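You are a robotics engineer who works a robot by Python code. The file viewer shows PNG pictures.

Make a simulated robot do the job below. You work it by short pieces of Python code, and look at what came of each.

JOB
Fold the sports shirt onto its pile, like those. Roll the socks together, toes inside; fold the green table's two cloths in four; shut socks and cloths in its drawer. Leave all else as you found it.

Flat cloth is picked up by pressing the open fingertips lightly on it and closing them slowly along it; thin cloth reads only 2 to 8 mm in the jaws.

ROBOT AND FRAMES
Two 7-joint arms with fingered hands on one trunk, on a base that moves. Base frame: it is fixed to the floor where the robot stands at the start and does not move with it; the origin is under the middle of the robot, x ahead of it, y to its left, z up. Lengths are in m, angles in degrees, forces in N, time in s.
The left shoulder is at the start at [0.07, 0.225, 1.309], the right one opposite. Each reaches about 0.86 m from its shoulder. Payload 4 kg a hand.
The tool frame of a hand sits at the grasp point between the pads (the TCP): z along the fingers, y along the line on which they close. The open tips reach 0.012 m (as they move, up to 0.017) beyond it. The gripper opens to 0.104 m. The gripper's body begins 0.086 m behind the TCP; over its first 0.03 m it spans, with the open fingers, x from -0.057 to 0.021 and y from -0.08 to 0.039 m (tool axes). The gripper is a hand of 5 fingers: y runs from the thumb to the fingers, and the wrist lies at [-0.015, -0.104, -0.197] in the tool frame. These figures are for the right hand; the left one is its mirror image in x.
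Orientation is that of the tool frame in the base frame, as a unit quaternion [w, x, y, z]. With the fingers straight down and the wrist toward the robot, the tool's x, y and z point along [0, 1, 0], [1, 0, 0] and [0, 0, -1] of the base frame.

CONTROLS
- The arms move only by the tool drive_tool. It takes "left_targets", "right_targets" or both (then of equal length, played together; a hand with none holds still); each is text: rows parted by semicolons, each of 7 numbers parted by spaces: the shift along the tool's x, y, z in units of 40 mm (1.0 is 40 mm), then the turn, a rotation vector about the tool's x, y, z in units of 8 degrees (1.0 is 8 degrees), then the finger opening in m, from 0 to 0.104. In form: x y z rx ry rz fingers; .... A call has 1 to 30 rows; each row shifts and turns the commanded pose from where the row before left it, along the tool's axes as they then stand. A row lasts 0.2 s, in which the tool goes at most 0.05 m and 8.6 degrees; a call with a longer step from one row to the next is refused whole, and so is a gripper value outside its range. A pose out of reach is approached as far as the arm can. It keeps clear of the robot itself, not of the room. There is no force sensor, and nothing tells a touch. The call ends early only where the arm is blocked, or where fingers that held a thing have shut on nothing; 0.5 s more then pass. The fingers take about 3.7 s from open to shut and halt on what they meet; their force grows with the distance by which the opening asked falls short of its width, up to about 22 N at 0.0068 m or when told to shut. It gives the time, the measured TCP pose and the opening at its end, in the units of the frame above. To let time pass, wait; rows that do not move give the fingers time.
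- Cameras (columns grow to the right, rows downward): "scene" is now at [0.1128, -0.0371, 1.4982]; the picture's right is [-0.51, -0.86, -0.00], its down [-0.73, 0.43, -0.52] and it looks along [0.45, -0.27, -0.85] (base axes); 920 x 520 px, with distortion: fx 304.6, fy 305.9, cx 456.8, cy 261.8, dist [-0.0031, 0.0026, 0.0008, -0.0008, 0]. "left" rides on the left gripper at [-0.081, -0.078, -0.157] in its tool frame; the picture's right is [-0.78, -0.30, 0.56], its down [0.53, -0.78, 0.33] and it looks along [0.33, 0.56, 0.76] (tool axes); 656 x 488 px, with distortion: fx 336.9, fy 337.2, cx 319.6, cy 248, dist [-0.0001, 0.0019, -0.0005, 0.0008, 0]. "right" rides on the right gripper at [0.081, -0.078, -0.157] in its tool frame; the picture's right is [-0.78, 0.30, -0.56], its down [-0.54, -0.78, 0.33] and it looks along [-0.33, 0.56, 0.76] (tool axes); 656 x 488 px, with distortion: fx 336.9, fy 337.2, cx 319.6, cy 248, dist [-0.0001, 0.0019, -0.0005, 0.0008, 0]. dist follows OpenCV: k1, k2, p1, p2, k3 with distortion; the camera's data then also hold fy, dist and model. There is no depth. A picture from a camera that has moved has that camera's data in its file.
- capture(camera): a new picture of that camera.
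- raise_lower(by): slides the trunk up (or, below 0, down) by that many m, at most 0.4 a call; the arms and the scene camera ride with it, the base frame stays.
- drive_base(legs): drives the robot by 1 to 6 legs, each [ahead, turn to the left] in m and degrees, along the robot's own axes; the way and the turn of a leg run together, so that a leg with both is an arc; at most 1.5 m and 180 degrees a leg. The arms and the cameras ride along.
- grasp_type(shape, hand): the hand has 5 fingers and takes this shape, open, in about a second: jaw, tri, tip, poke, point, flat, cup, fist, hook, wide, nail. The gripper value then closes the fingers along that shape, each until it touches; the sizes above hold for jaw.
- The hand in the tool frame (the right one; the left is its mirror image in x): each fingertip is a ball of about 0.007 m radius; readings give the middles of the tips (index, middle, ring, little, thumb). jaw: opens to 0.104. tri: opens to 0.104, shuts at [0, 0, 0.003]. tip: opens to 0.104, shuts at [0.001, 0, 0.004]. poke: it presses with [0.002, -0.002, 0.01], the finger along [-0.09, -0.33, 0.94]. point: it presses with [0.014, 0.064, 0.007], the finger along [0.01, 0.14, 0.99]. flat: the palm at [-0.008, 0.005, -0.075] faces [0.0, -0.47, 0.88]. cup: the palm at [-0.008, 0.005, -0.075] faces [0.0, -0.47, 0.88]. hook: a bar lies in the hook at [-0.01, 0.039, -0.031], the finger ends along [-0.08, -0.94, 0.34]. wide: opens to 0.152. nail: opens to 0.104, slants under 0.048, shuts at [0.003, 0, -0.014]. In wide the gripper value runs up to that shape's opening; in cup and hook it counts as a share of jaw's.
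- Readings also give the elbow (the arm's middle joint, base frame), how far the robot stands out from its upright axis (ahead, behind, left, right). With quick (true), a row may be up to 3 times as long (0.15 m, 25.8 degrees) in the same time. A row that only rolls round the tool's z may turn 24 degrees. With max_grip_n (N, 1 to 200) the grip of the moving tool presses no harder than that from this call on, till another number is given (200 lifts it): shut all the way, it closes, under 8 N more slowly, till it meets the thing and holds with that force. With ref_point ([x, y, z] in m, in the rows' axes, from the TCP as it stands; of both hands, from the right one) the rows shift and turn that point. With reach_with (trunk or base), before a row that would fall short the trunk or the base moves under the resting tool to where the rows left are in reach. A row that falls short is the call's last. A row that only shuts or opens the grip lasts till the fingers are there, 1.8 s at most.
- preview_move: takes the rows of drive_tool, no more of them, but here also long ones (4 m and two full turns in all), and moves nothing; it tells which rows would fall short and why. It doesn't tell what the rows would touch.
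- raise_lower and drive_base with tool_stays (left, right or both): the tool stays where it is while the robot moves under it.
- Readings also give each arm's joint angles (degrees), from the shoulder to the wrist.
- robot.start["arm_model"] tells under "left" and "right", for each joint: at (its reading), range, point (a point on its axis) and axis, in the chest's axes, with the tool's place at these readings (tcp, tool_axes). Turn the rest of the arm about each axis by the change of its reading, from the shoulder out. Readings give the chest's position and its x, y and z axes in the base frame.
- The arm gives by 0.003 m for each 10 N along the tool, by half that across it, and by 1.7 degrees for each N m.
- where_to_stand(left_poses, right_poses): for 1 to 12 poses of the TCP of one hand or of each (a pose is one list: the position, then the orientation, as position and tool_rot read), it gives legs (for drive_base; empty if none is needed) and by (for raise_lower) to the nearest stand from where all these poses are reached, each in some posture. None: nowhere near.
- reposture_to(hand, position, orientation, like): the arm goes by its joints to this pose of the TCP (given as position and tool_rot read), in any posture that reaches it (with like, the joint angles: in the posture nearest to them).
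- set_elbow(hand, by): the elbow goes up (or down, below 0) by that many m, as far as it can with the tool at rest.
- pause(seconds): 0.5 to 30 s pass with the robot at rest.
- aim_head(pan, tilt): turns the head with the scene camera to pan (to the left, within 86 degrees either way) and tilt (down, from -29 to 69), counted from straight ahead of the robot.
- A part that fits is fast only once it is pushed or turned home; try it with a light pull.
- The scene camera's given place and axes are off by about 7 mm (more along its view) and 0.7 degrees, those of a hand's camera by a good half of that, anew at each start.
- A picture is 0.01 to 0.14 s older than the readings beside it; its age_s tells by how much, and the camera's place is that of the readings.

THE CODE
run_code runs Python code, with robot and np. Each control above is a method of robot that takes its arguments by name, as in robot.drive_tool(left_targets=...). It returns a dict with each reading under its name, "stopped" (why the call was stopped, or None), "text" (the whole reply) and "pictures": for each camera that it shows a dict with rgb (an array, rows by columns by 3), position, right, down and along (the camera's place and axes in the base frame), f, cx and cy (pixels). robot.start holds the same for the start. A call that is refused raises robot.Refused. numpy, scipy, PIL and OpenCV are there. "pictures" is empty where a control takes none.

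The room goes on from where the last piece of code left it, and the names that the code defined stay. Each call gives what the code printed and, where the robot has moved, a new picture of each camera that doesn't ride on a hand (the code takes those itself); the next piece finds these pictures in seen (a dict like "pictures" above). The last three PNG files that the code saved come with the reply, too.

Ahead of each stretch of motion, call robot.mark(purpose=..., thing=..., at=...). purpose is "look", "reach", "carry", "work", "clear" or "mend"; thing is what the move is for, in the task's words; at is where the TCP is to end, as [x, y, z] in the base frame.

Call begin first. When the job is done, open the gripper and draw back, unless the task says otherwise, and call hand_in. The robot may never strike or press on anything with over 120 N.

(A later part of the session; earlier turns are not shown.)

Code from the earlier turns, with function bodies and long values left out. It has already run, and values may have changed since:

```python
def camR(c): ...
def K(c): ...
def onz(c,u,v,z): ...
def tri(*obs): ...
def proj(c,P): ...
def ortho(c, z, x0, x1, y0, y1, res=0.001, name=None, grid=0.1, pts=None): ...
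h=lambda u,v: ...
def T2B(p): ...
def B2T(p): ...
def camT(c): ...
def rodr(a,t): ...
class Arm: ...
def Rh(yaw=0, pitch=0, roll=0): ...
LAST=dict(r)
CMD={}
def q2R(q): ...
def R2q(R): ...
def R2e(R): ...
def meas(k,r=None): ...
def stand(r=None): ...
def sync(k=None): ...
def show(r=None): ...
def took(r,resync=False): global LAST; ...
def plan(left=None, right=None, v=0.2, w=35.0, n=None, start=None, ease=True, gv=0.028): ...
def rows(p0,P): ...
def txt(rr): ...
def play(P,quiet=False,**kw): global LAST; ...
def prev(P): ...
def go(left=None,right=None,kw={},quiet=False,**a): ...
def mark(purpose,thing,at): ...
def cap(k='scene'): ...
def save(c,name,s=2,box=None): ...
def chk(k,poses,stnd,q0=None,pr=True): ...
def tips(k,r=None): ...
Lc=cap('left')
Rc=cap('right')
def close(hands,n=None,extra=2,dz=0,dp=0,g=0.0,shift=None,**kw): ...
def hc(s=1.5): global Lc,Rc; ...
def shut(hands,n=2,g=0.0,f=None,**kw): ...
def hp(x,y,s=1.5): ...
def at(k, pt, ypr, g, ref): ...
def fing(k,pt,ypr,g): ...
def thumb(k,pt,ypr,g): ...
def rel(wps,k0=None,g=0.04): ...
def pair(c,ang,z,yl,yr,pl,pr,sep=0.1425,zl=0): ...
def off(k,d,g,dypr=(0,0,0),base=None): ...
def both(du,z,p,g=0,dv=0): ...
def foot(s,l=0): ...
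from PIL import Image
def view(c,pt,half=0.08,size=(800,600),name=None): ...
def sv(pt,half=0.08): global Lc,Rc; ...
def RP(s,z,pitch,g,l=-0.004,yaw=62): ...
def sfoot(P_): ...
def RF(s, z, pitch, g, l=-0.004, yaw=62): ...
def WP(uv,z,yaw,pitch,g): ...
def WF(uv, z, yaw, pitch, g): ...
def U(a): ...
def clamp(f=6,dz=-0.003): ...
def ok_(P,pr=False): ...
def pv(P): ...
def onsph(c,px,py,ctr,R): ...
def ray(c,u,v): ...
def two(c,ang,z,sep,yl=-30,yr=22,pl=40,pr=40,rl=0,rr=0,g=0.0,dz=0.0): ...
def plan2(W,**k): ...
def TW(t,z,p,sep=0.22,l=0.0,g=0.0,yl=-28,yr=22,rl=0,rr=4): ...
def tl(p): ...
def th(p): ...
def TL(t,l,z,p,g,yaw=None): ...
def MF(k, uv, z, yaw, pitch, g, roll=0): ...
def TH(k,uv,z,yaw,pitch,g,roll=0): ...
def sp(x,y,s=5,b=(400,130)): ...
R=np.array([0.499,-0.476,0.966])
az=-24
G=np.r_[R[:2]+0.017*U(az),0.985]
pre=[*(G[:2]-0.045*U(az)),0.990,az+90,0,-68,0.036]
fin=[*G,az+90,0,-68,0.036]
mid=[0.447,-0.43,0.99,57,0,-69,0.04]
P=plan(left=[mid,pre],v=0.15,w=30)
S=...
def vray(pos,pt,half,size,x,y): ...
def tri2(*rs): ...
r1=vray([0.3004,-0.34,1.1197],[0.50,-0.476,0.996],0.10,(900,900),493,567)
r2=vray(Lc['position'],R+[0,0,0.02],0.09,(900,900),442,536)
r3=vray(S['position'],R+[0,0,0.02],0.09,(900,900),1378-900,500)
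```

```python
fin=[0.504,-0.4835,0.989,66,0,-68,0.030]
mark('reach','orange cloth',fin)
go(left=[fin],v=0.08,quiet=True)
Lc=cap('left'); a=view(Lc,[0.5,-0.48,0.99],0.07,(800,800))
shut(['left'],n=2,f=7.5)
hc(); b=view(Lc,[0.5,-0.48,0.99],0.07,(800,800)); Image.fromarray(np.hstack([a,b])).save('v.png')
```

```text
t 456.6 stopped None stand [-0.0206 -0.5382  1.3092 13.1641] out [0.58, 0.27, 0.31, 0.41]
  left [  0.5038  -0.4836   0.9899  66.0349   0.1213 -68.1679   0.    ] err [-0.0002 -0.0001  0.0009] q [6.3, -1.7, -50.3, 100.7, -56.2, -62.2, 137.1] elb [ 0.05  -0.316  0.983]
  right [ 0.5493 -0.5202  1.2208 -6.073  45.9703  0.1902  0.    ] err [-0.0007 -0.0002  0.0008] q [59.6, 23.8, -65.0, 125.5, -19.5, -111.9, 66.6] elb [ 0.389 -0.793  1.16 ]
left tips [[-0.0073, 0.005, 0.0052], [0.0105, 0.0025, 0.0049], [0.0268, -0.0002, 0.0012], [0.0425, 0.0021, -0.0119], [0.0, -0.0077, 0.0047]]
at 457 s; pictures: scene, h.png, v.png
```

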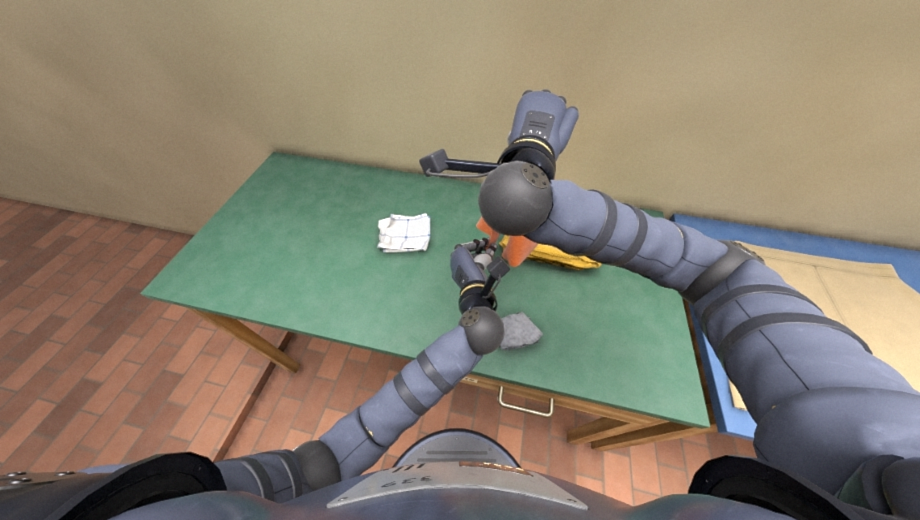

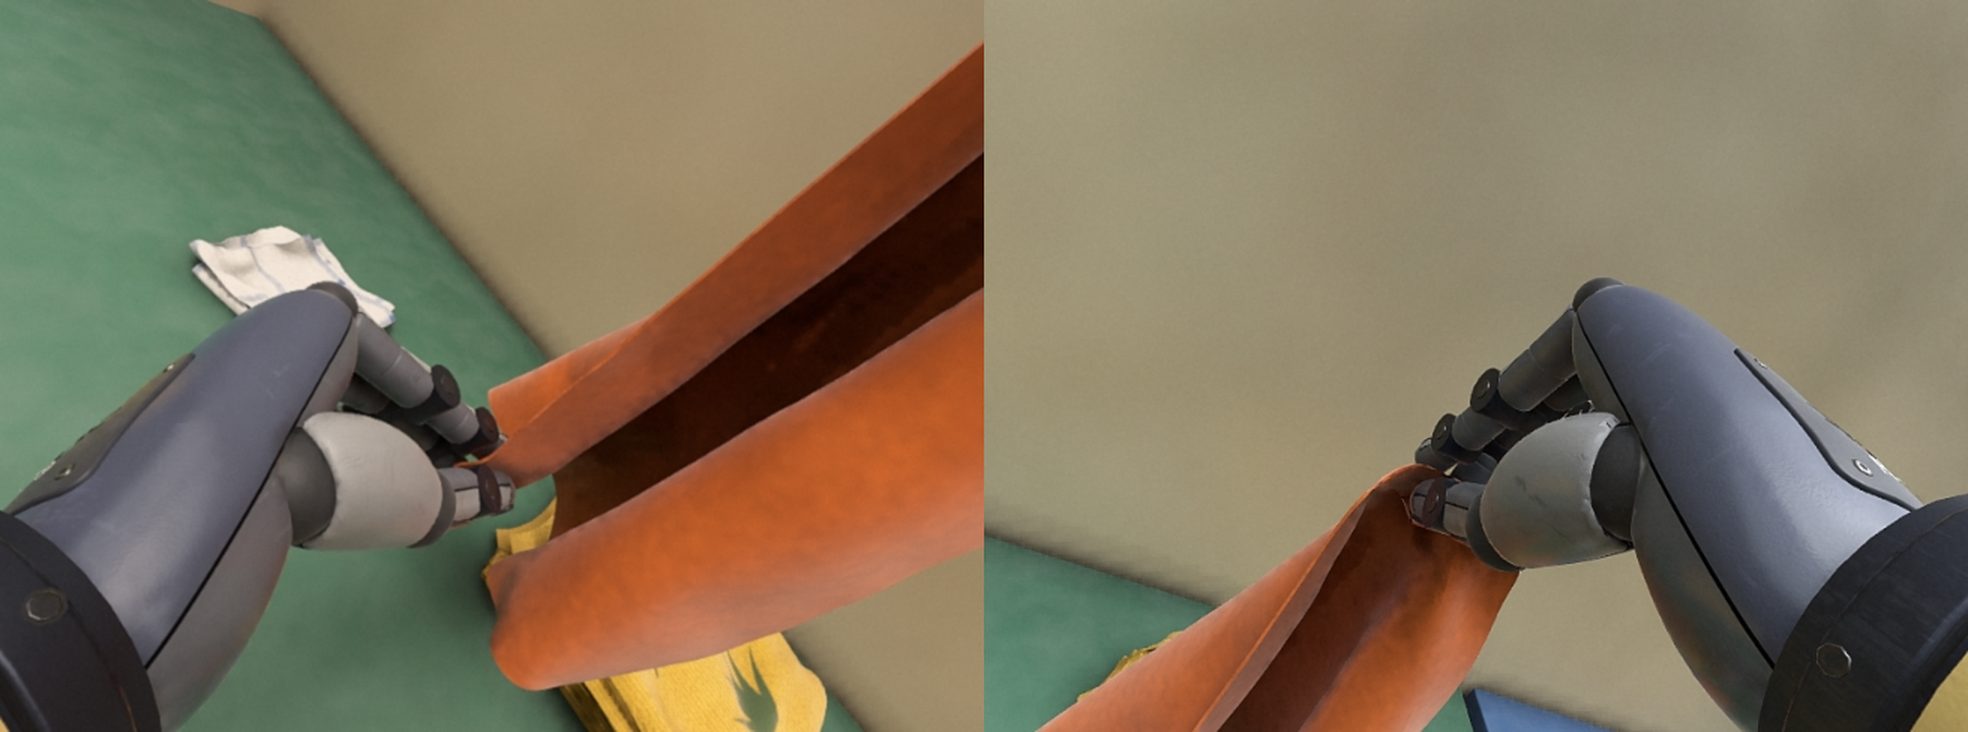

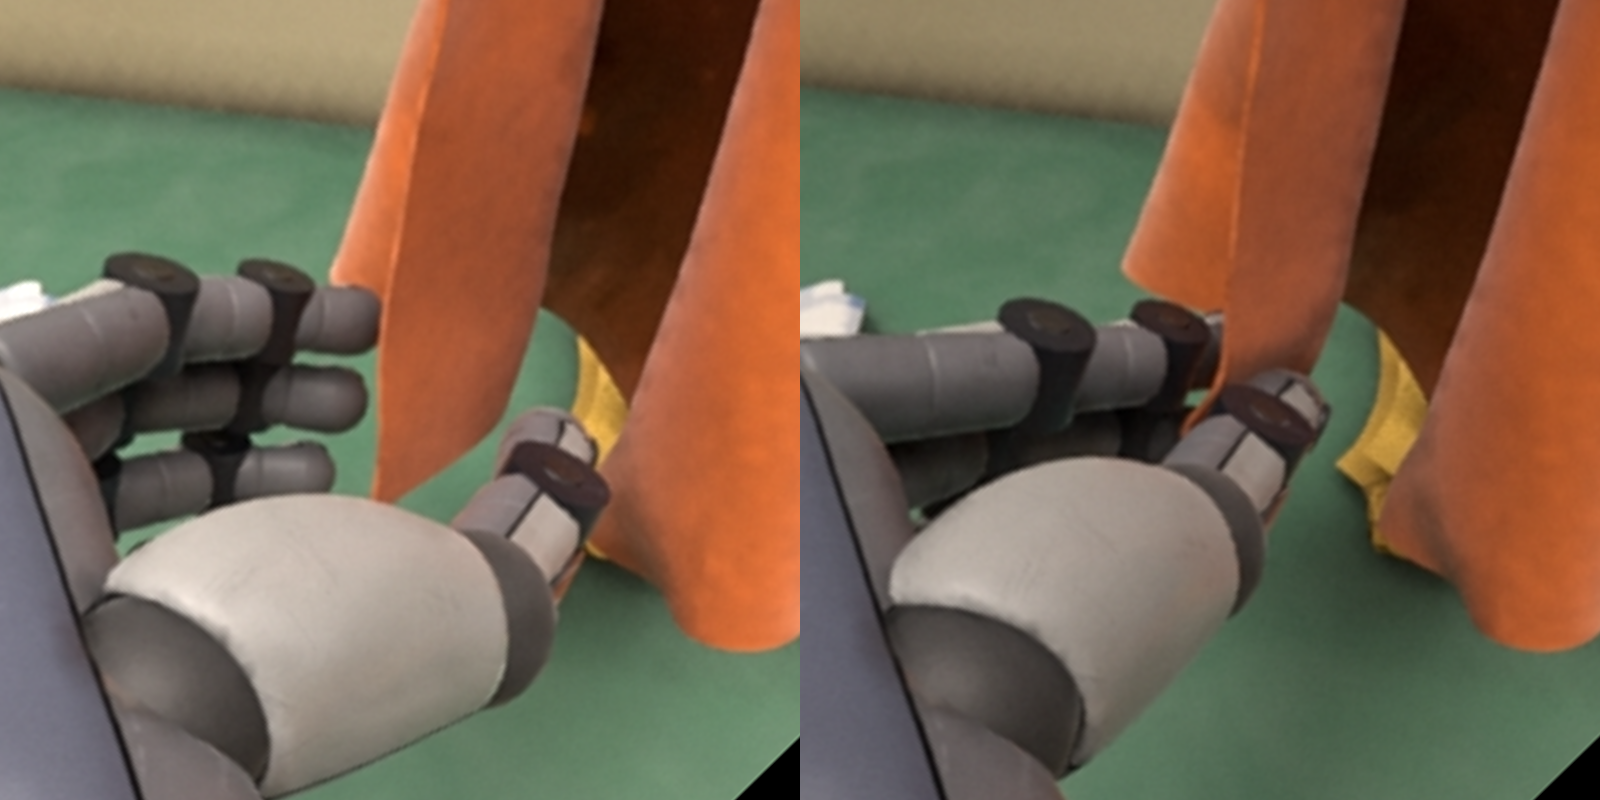

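```python
C0=np.array([0.53,-0.33]); ANG=14
L0,R0=CMD['left'].copy(),CMD['right'].copy()
L1,R1=[np.array(x) for x in TW(0.0,1.12,40,sep=0.232)]
c0=(L0[:3]+R0[:3])/2; c1=(L1[:3]+R1[:3])/2
d0=L0[:3]-R0[:3]; d1=L1[:3]-R1[:3]; n0=np.linalg.norm(d0); n1=np.linalg.norm(d1); print(n0,n1)
W=[]
for s in [0.2,0.4,0.6,0.8,1.0]:
    om=np.arccos(d0@d1/n0/n1); d=(np.sin((1-s)*om)*d0/n0+np.sin(s*om)*d1/n1)/np.sin(om)
    n_=n0+(n1-n0)*s-0.012*np.sin(np.pi*s)
    c=c0+(c1-c0)*s+np.array([0,0,0.015*np.sin(np.pi*s)])
    W.append((np.r_[c+d*n_/2,L0[3:6]+(L1[3:6]-L0[3:6])*s,0],np.r_[c-d*n_/2,R0[3:6]+(R1[3:6]-R0[3:6])*s,0]))
for w in W: print(w[0].round(3),w[1].round(3))
chk('left',[w[0] for w in W],stand()); chk('right',[w[1] for w in W],stand())
P=plan2(W,v=0.15,w=32); print(len(P['left']),pv(P))
# later poses
W2=[TW(0.0,1.05,40,sep=0.232),TW(-0.08,0.98,30,sep=0.232),TW(-0.17,0.92,18,sep=0.232),TW(-0.10,0.93,8,sep=0.232),TW(-0.03,0.845,-8,sep=0.232),TW(-0.025,0.8185,-12,sep=0.232)]
chk('left',[w[0] for w in W2],stand()); chk('right',[w[1] for w in W2],stand())
```

```text
0.2383469110351548 0.232
[  0.5    -0.421   1.015  50.      8.    -54.4     0.   ] [ 0.555 -0.514  1.218  2.4   44.8    0.8    0.   ]
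[  0.498  -0.362   1.044  34.     16.    -40.8     0.   ] [ 0.559 -0.504  1.206 10.8   43.6    1.6    0.   ]
[  0.497  -0.309   1.07   18.     24.    -27.2     0.   ] [ 0.56  -0.489  1.186 19.2   42.4    2.4    0.   ]
[  0.499  -0.26    1.095   2.     32.    -13.6     0.   ] [ 0.56  -0.469  1.156 27.6   41.2    3.2    0.   ]
[  0.502  -0.217   1.12  -14.     40.      0.      0.   ] [ 0.558 -0.443  1.12  36.    40.     4.     0.   ]
left [  0.4997  -0.4205   1.0152  50.       8.     -54.4   ] err 0.000 0.0 d 0.376 [  9.   9. -41. 115. -28. -60. 101.] elb [ 0.05 -0.25  0.99]
left [  0.4975  -0.3622   1.0436  34.      16.     -40.8   ] err 0.000 0.0 d 0.348 [ 17.  24. -38. 122.  -4. -63.  80.] elb [ 0.07 -0.16  1.02]
left [  0.4971  -0.3086   1.0705  18.      24.     -27.2   ] err 0.000 0.0 d 0.341 [ 25.  38. -37. 123.  12. -57.  65.] elb [ 0.08 -0.09  1.07]
left [  0.4985  -0.2599   1.0954   2.      32.     -13.6   ] err 0.000 0.0 d 0.345 [ 30.  50. -38. 122.  21. -45.  52.] elb [ 0.06 -0.04  1.13]
left [  0.5019  -0.2174   1.12   -14.      40.       0.    ] err 0.000 0.0 d 0.359 [ 31.  60. -40. 119.  26. -28.  41.] elb [ 0.03 -0.01  1.17]
right [ 0.5555 -0.5143  1.2177  2.4    44.8     0.8   ] err 0.000 0.0 d 0.317 [ 43.  19. -46. 128. -23. -96.  50.] elb [ 0.34 -0.78  1.09]
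right [ 0.5589 -0.5039  1.2064 10.8    43.6     1.6   ] err 0.000 0.0 d 0.314 [ 37.  19. -39. 129. -16. -84.  43.] elb [ 0.32 -0.79  1.06]
right [ 0.5605 -0.4888  1.1857 19.2    42.4     2.4   ] err 0.000 0.0 d 0.320 [ 34.  23. -38. 127.  -7. -74.  43.] elb [ 0.31 -0.81  1.06]
right [ 0.5603 -0.4688  1.1561 27.6    41.2     3.2   ] err 0.000 0.0 d 0.336 [ 33.  27. -39. 124.   1. -63.  42.] elb [ 0.3  -0.84  1.07]
right [ 0.5581 -0.4426  1.12   36.     40.      4.    ] err 0.000 0.0 d 0.362 [ 33.  29. -42. 118.   8. -51.  40.] elb [ 0.3  -0.85  1.07]
17 True
left [  0.5019  -0.2174   1.05   -14.      40.       0.    ] err 0.000 0.0 d 0.385 [ 36.  62. -58. 113.  -7. -20.  73.] elb [ 0.04 -0.    1.18]
left [  0.4243  -0.2368   0.98   -14.      30.       0.    ] err 0.000 0.0 d 0.349 [ 25.  66. -58. 121.  -8. -26.  70.] elb [ 0.   -0.    1.18]
left [  0.337   -0.2586   0.92   -14.      18.       0.    ] err 0.000 0.0 d 0.316 [ 16.  68. -61. 128.  -7. -35.  66.] elb [-0.03 -0.    1.18]
left [  0.4049  -0.2416   0.93   -14.       8.       0.    ] err 0.000 0.0 d 0.364 [ 37.  61. -66. 118.  29. -43.  42.] elb [ 0.04 -0.01  1.17]
left [  0.4728  -0.2247   0.845  -14.      -8.       0.    ] err 0.000 0.0 d 0.492 [ 46.  42. -70.  87.  49. -50.  20.] elb [ 0.13 -0.06  1.13]
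left [  0.4777  -0.2235   0.8185 -14.     -12.       0.    ] err 0.000 0.0 d 0.519 [ 44.  37. -68.  79.  50. -52.  15.] elb [ 0.15 -0.08  1.12]
right [ 0.5581 -0.4426  1.05   36.     40.      4.    ] err 0.000 0.0 d 0.389 [ 43.  39. -67. 113. -11. -42.  71.] elb [ 0.33 -0.89  1.12]
right [ 0.4804 -0.4619  0.98   36.     30.      4.    ] err 0.000 0.0 d 0.356 [ 32.  40. -67. 120. -10. -49.  66.] elb [ 0.29 -0.9   1.09]
right [ 0.3931 -0.4837  0.92   36.     18.      4.    ] err 0.000 0.0 d 0.329 [ 21.  40. -67. 126.  -9. -58.  61.] elb [ 0.24 -0.91  1.06]
right [ 0.461  -0.4667  0.93   36.      8.      4.    ] err 0.000 0.0 d 0.381 [ 36.  34. -65. 114.  16. -63.  51.] elb [ 0.3  -0.87  1.08]
right [ 0.529  -0.4498  0.845  36.     -8.      4.    ] err 0.000 0.0 d 0.514 [ 45.  22. -68.  81.  36. -59.  35.] elb [ 0.34 -0.79  1.09]
right [  0.5338  -0.4486   0.8185  36.     -12.       4.    ] err 0.000 0.0 d 0.542 [ 46.  18. -68.  72.  39. -58.  31.] elb [ 0.34 -0.77  1.09]
at 457 s; pictures: scene
```

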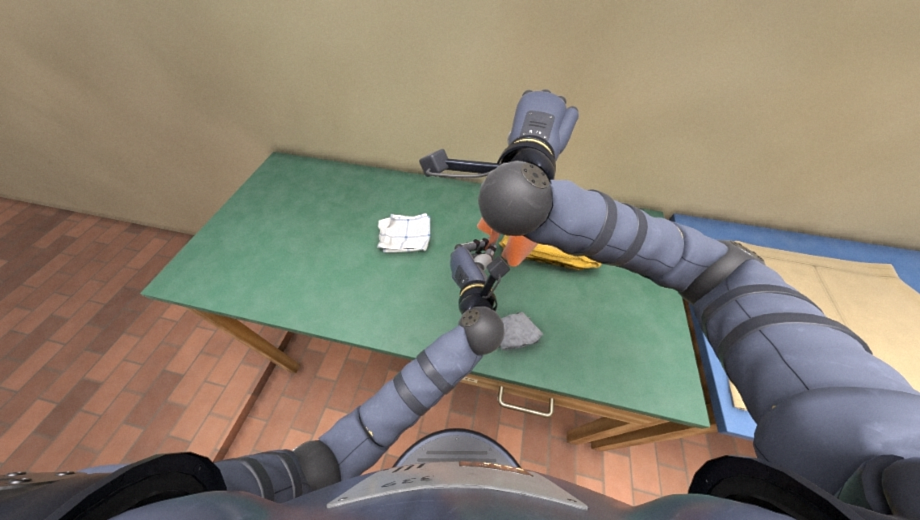

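```python
mark('work','orange cloth',R1)
play(P)
hc(); S=cap('scene'); save(S,'s.png',4,box=(320,130,620,380))
print(LAST['left_fingertips'],LAST['right_fingertips'])
```

```text
t 461.4 stopped None stand [-0.0207 -0.5382  1.3101 13.1641] out [0.61, 0.27, 0.59, 0.5]
  left [  0.5013  -0.2174   1.1205 -13.9721  40.2045   0.267    0.    ] err [-0.0006  0.      0.0005] q [39.6, 64.4, -50.9, 119.3, 16.7, -25.3, 54.0] elb [0.037 0.005 1.198]
  right [ 0.5575 -0.4429  1.1204 36.0328 40.2022  3.9843  0.    ] err [-0.0005 -0.0004  0.0004] q [51.2, 40.4, -65.1, 118.6, 1.3, -49.0, 65.7] elb [ 0.349 -0.888  1.152]
[[-0.0059, 0.0026, 0.0041], [0.0105, 0.0025, 0.0049], [0.0272, -0.0016, 0.0014], [0.0425, 0.0021, -0.0119], [0.0019, -0.0066, 0.0037]] [[0.0058, 0.002, 0.0039], [-0.0105, 0.002, 0.0049], [-0.0281, -0.0003, 0.0016], [-0.043, 0.0018, -0.0115], [-0.0002, -0.0124, 0.0048]]
at 462 s; pictures: scene, h.png, s.png
```

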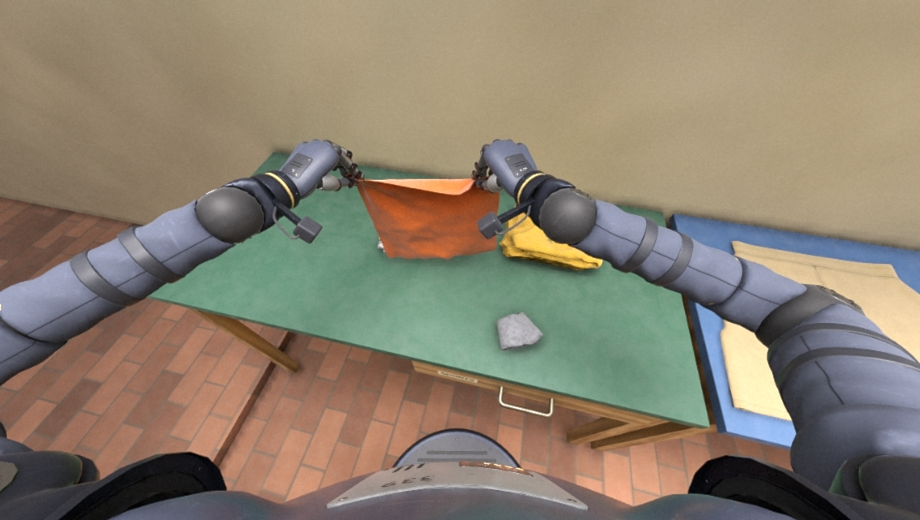

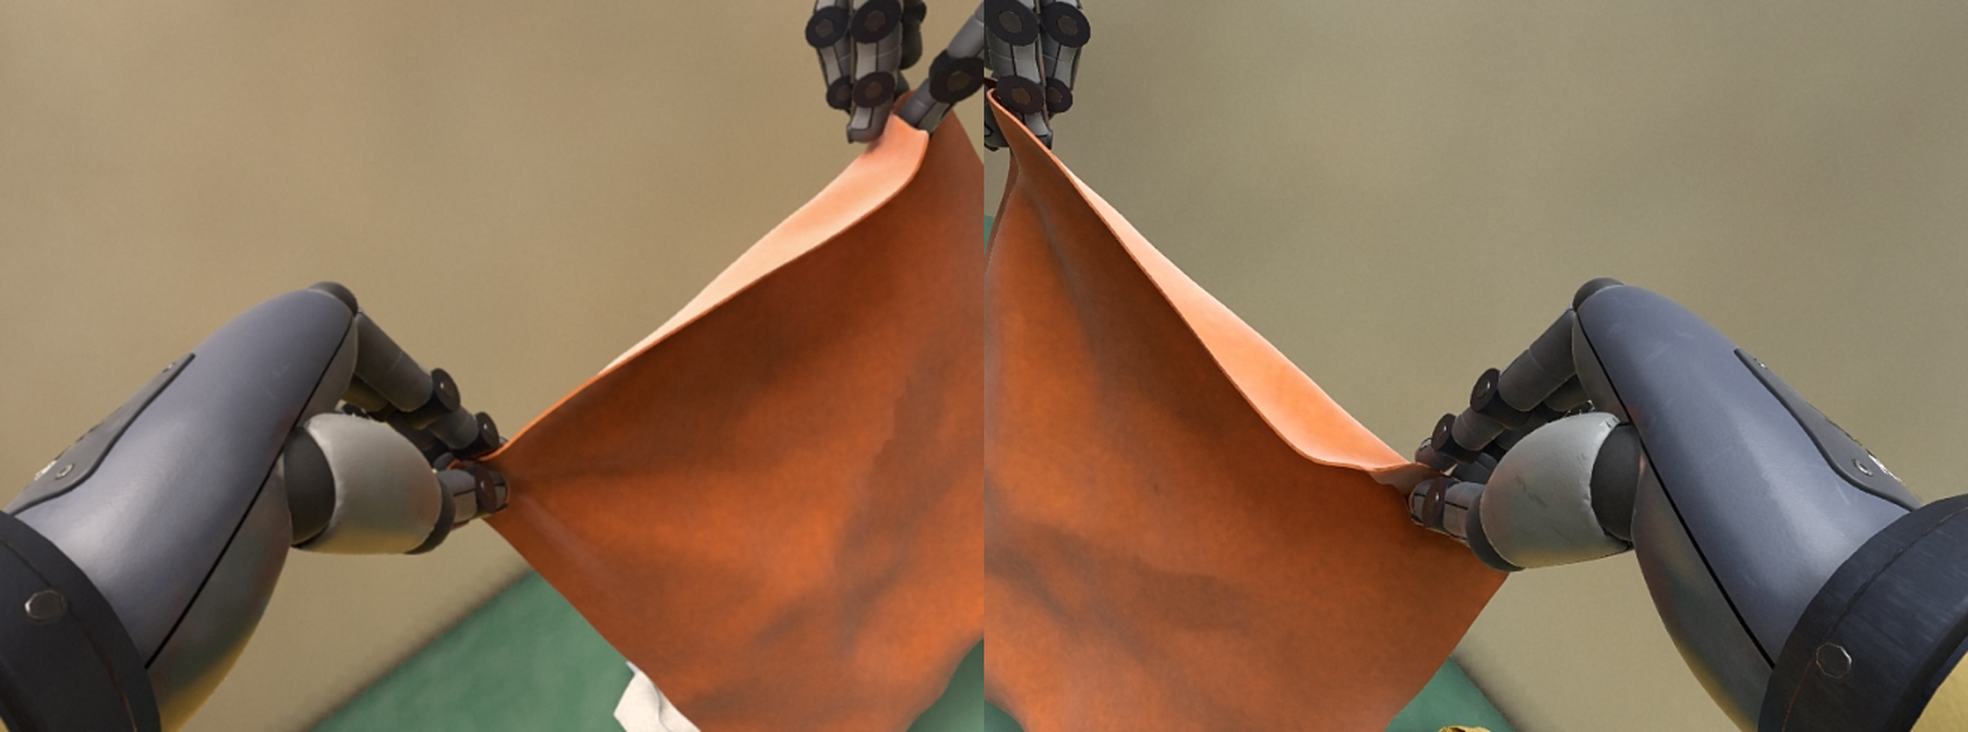

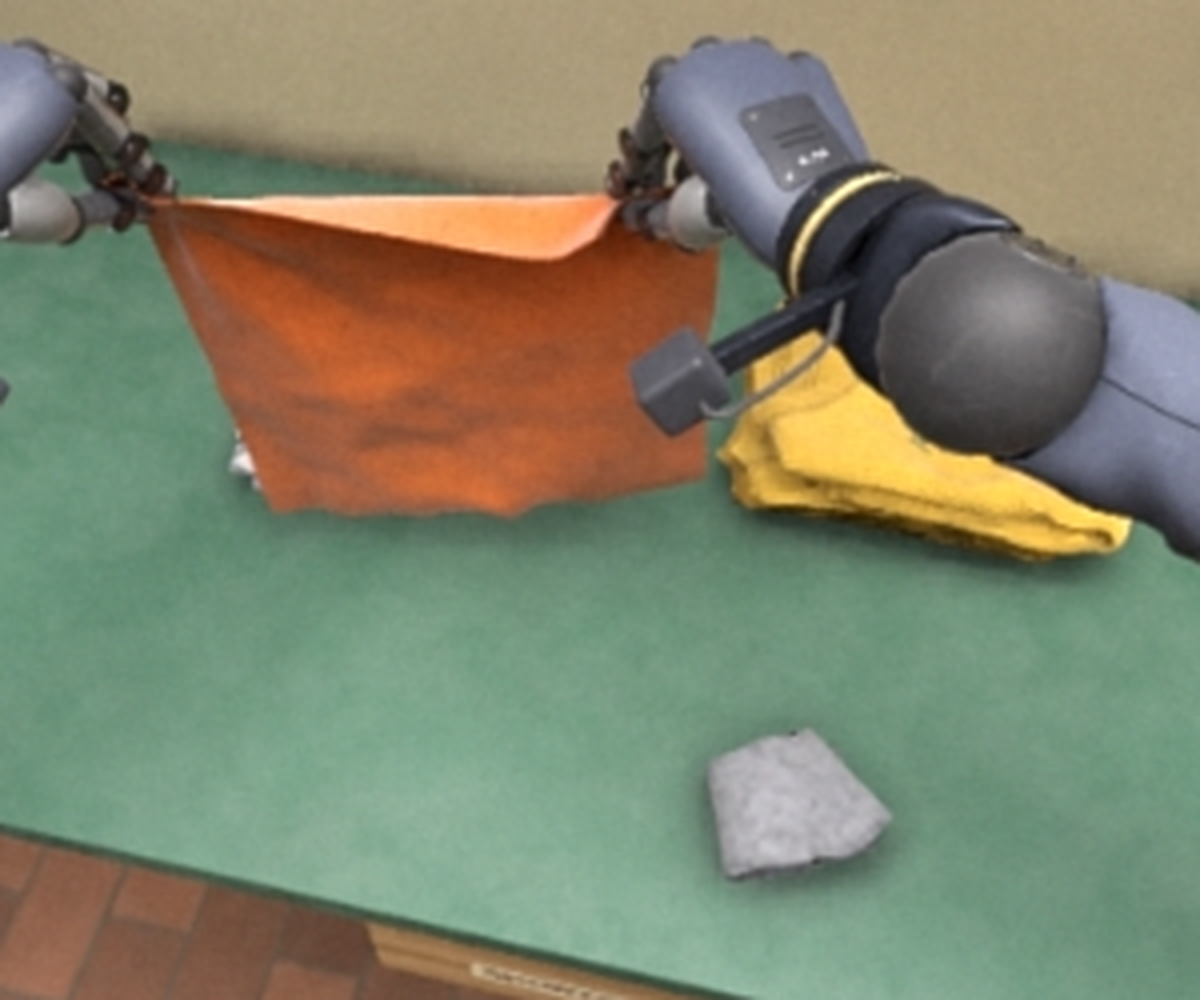

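```python
def onpl(c,px,py,t=0.0):
    o,d=ray(c,px,py); n=np.r_[U(ANG),0]; p0=np.r_[C0+t*U(ANG),0]; s=(p0-o)@n/(d@n); q=o+s*d; return np.r_[tl(q),q[2].round(4)]
s4=lambda x,y:(S,320+(x+.5)/4-.5,130+(y+.5)/4-.5)
for nm,p in dict(BL=(275,513),BR=(705,478),Bm=(515,517),TRs=(718,250),TL=(150,200),lip=(550,260),pr=(620,200)).items():
    print(nm,[onpl(*s4(*p),t=t) for t in (0.0,0.02)])
Image.fromarray(np.hstack([view(Lc,meas('right')[:3]+[0,0,-0.02],0.07,(800,800)),view(Rc,meas('right')[:3]+[0,0,-0.02],0.07,(800,800))])).save('v.png')
save(S,'s.png',10,box=(450,150,550,230))
```

```text
BL [array([-0.    ,  0.0989,  0.8705]), array([0.02  , 0.1063, 0.8429])]
BR [array([-0.    , -0.1733,  0.9027]), array([ 0.02  , -0.1778,  0.8764])]
Bm [array([-0.    , -0.0545,  0.8633]), array([ 0.02  , -0.0538,  0.8354])]
TRs [array([-0.    , -0.1603,  1.0883]), array([ 0.02  , -0.1642,  1.0702])]
TL [array([0.    , 0.1115, 1.1223]), array([0.02  , 0.1194, 1.1057])]
lip [array([-0.    , -0.077 ,  1.0827]), array([ 0.02  , -0.0772,  1.0643])]
pr [array([-0.    , -0.1101,  1.12  ]), array([ 0.02  , -0.1119,  1.1032])]
at 462 s; pictures: v.png, s.png
```

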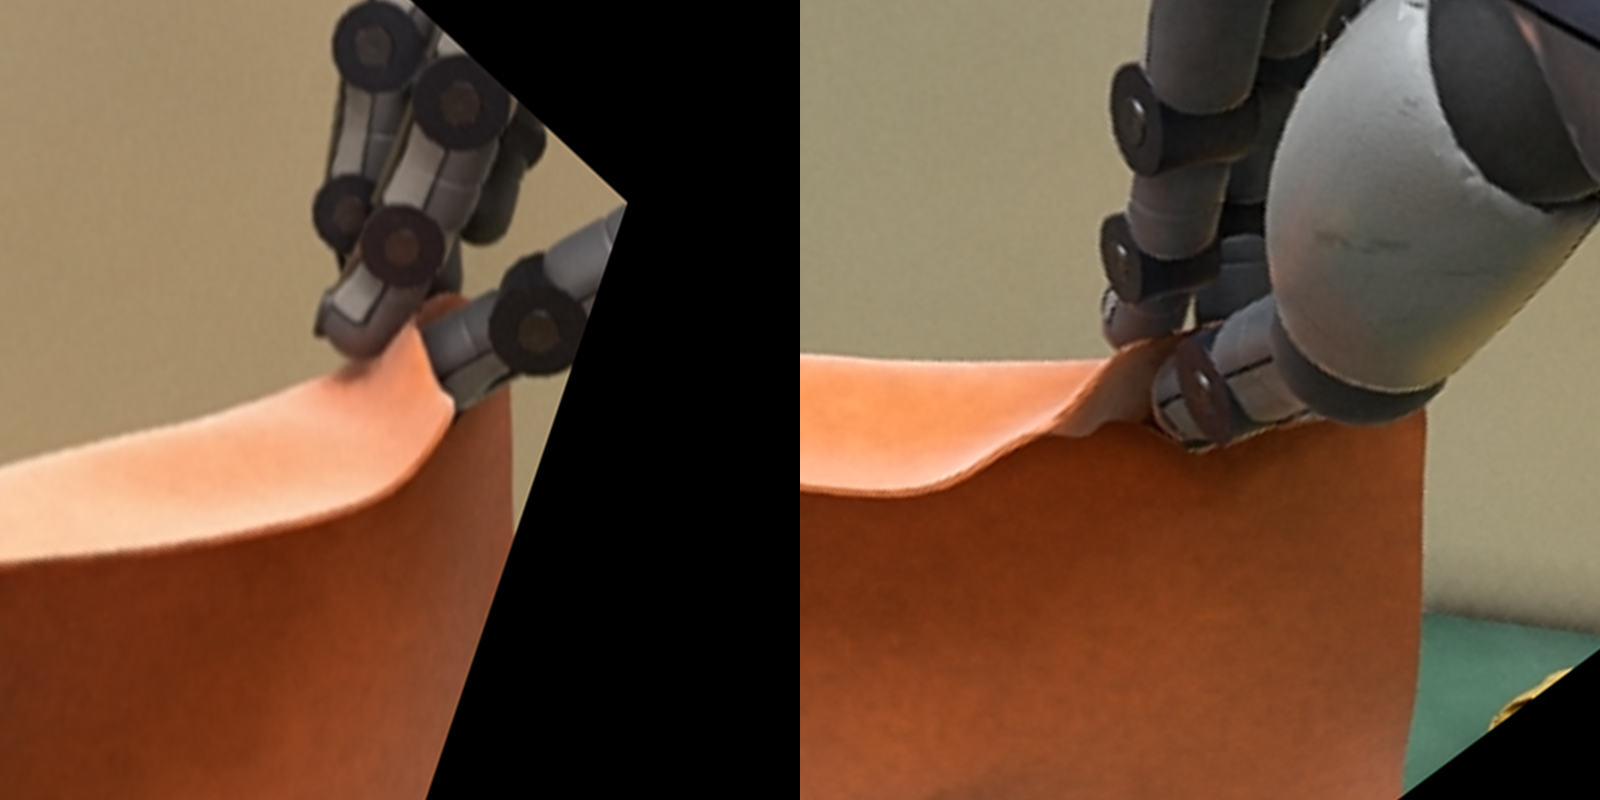

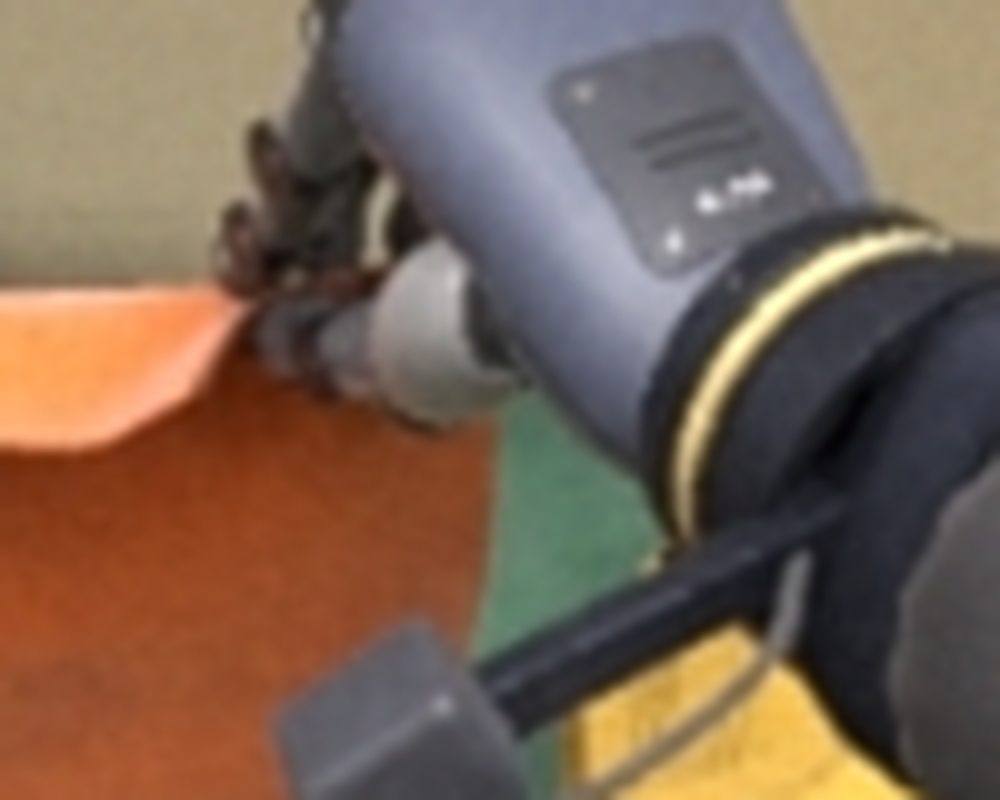

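```python
def OW(tL,zL,tR,zR,p,l=0.035,sep=0.224,g=0.0,yl=-28,yr=22,rl=0,rr=4):
    a=C0+tL*U(ANG)+(l+sep/2)*U(ANG+90); b=C0+tR*U(ANG)+(l-sep/2)*U(ANG+90)
    return [a[0],a[1],zL,ANG+yl,p,rl,g],[b[0],b[1],zR,ANG+yr,p,rr,g]
W=[OW(0.018,1.085,0.018,1.060,38,l=0.03,sep=0.228),OW(0.012,1.050,0.012,1.020,36,sep=0.226),OW(-0.03,1.020,-0.03,0.990,32,sep=0.226),OW(-0.095,0.972,-0.095,0.942,25,sep=0.226),OW(-0.155,0.925,-0.155,0.897,18,sep=0.226)]
P=plan2(W,v=0.13,w=25); print(len(P['left']),pv(P))
if pv(P):
    mark('work','orange cloth',W[-1][1]); play(P)
    hc(); S=cap('scene'); save(S,'s.png',4,box=(320,160,620,400))
    print(LAST['left_fingertips'],LAST['right_fingertips'])
```

```text
15 True
t 465.7 stopped None stand [-0.0208 -0.538   1.31   13.1641] out [0.47, 0.27, 0.61, 0.46]
  left [  0.343   -0.224    0.9255 -14.0415  17.9789  -0.0005   0.    ] err [-0.0008 -0.0001  0.0005] q [8.3, 70.5, -49.4, 125.6, 0.9, -28.2, 59.4] elb [-0.043  0.002  1.189]
  right [ 0.3983 -0.4436  0.8976 35.8504 18.0151  3.6443  0.    ] err [-0.0002 -0.0005  0.0006] q [29.2, 33.5, -77.0, 117.5, -12.1, -59.6, 68.7] elb [ 0.276 -0.87   1.063]
[[-0.0061, 0.0036, 0.004], [0.0115, 0.0036, 0.0048], [0.0272, -0.0016, 0.0014], [0.0425, 0.0021, -0.0119], [0.0018, -0.0066, 0.0044]] [[0.0058, 0.002, 0.0039], [-0.0113, 0.0013, 0.0043], [-0.0281, -0.0003, 0.0016], [-0.043, 0.0018, -0.0115], [-0.0002, -0.0124, 0.0048]]
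at 466 s; pictures: scene, h.png, s.png
```

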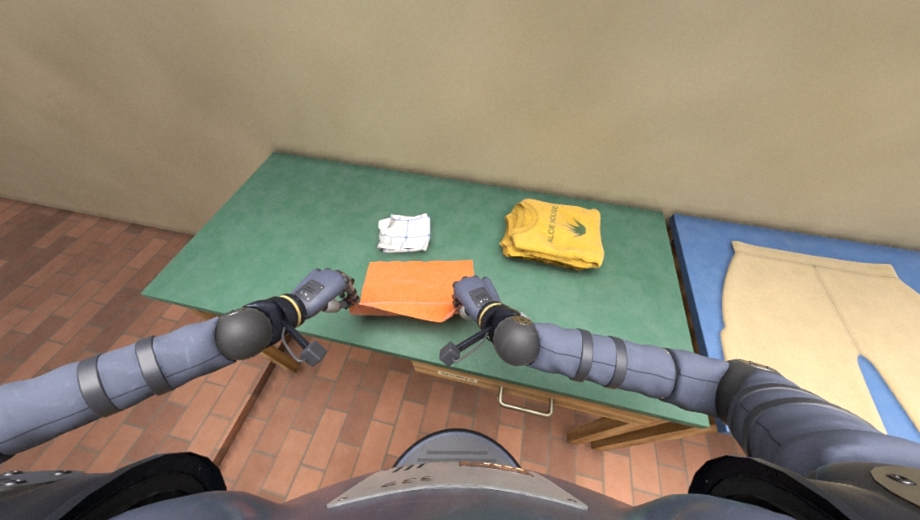

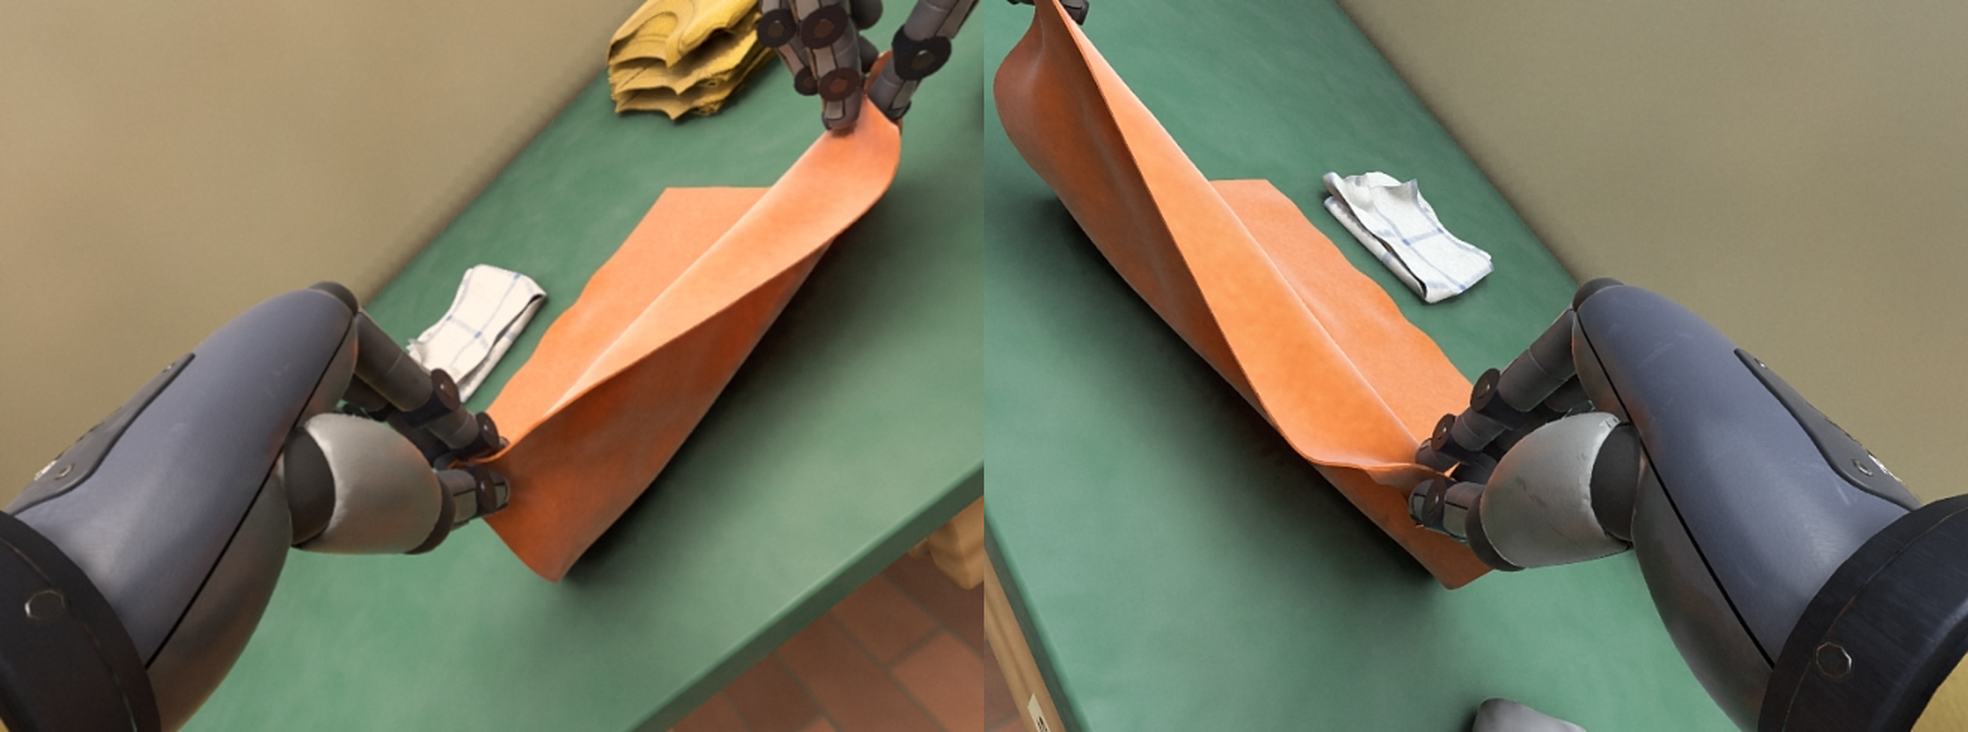

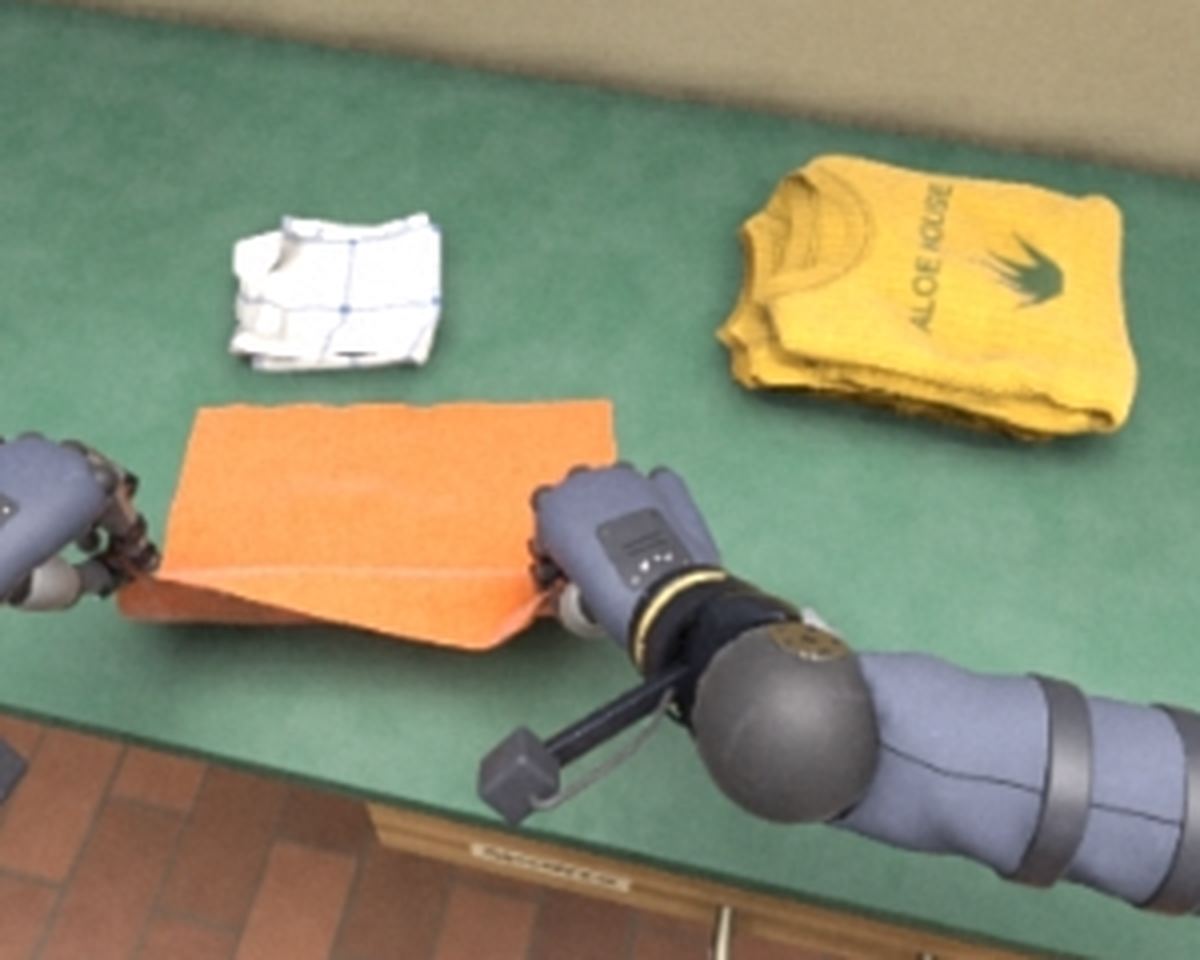

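```python
s4=lambda x,y:(S,320+(x+.5)/4-.5,160+(y+.5)/4-.5)
z0=0.803
print('FL scene',tl(onz(*s4(198,408),z0)),'hand',tl(onz(*hp(1268,180),z0)))
print('FR scene',tl(onz(*s4(611,401),z0)),'hand',tl(onz(*hp(667,188),z0)))
print('left edge',tl(onz(*s4(163,560),z0)),tl(onz(*hp(1215,181),z0)),' right edge',tl(onz(*hp(770,188),z0)))
p,e=tri(s4(483,650),hp(1305,457),hp(885,192)); print('lip',tl(p),p[2],e)
print(tl(meas('left')),tl(meas('right')))
print('crease L',tl(onz(*hp(555,581),0.815)),'R',tl(onz(*hp(1450,588),0.815)))
sv(meas('left')[:3],0.04)
```

```text
FL scene [0.0366 0.1696] hand [0.0208 0.1634]
FR scene [ 0.0388 -0.1207] hand [ 0.028  -0.1131]
left edge [-0.0828  0.174 ] [-0.026   0.1677]  right edge [-0.0638 -0.114 ]
lip [-0.184  -0.0376] 0.8769505462223546 [0.0033, 0.0024, 0.0014]
[-0.1558  0.1481] [-0.1553 -0.0784]
crease L [-0.1315  0.1765] R [-0.1343 -0.1252]
at 466 s; pictures: v.png
```

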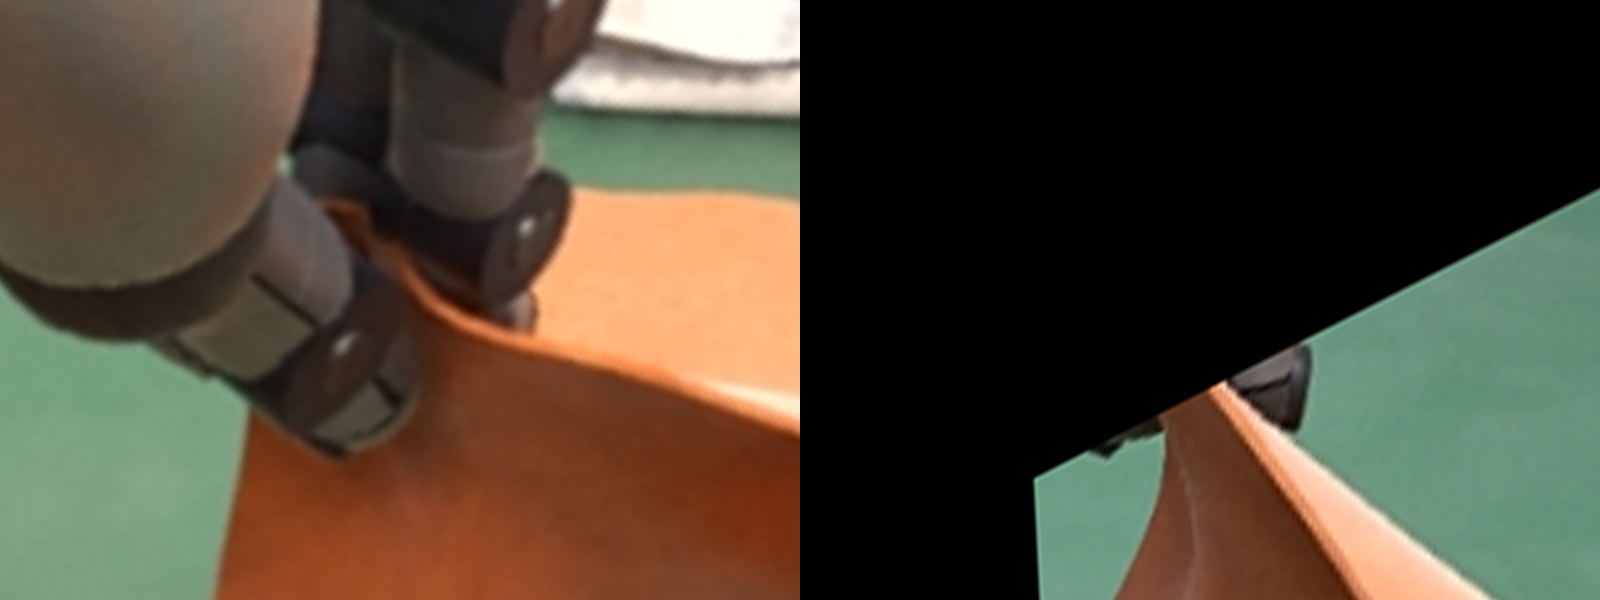

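```python
k=dict(l=0.037,sep=0.224)
W=[OW(-0.10,0.924,-0.105,0.897,8,**k),OW(-0.05,0.893,-0.066,0.874,-2,**k),OW(-0.008,0.845,-0.033,0.840,-9,**k),OW(0.003,0.8195,-0.023,0.8205,-12,**k)]
P=plan2(W,v=0.11,w=22); print(len(P['left']),pv(P))
if pv(P):
    mark('work','orange cloth',W[-1][1]); play(P)
    hc(); S=cap('scene'); save(S,'s.png',5,box=(320,200,560,380))
```

```text
12 True
t 469.3 stopped None stand [-0.0208 -0.5381  1.3098 13.1641] out [0.65, 0.27, 0.49, 0.36]
  left [  0.4966  -0.1856   0.8204 -13.7158 -11.6048   0.11     0.    ] err [-0.0003 -0.0009  0.0009] q [48.6, 37.7, -70.9, 71.9, 58.0, -47.8, 7.9] elb [ 0.157 -0.074  1.134]
  right [  0.5263  -0.4087   0.8211  35.8937 -11.722    3.9514   0.    ] err [ 0.0005 -0.0003  0.0006] q [50.1, 13.3, -75.6, 68.1, 40.7, -56.0, 37.0] elb [ 0.358 -0.74   1.105]
at 469 s; pictures: scene, h.png, s.png
```

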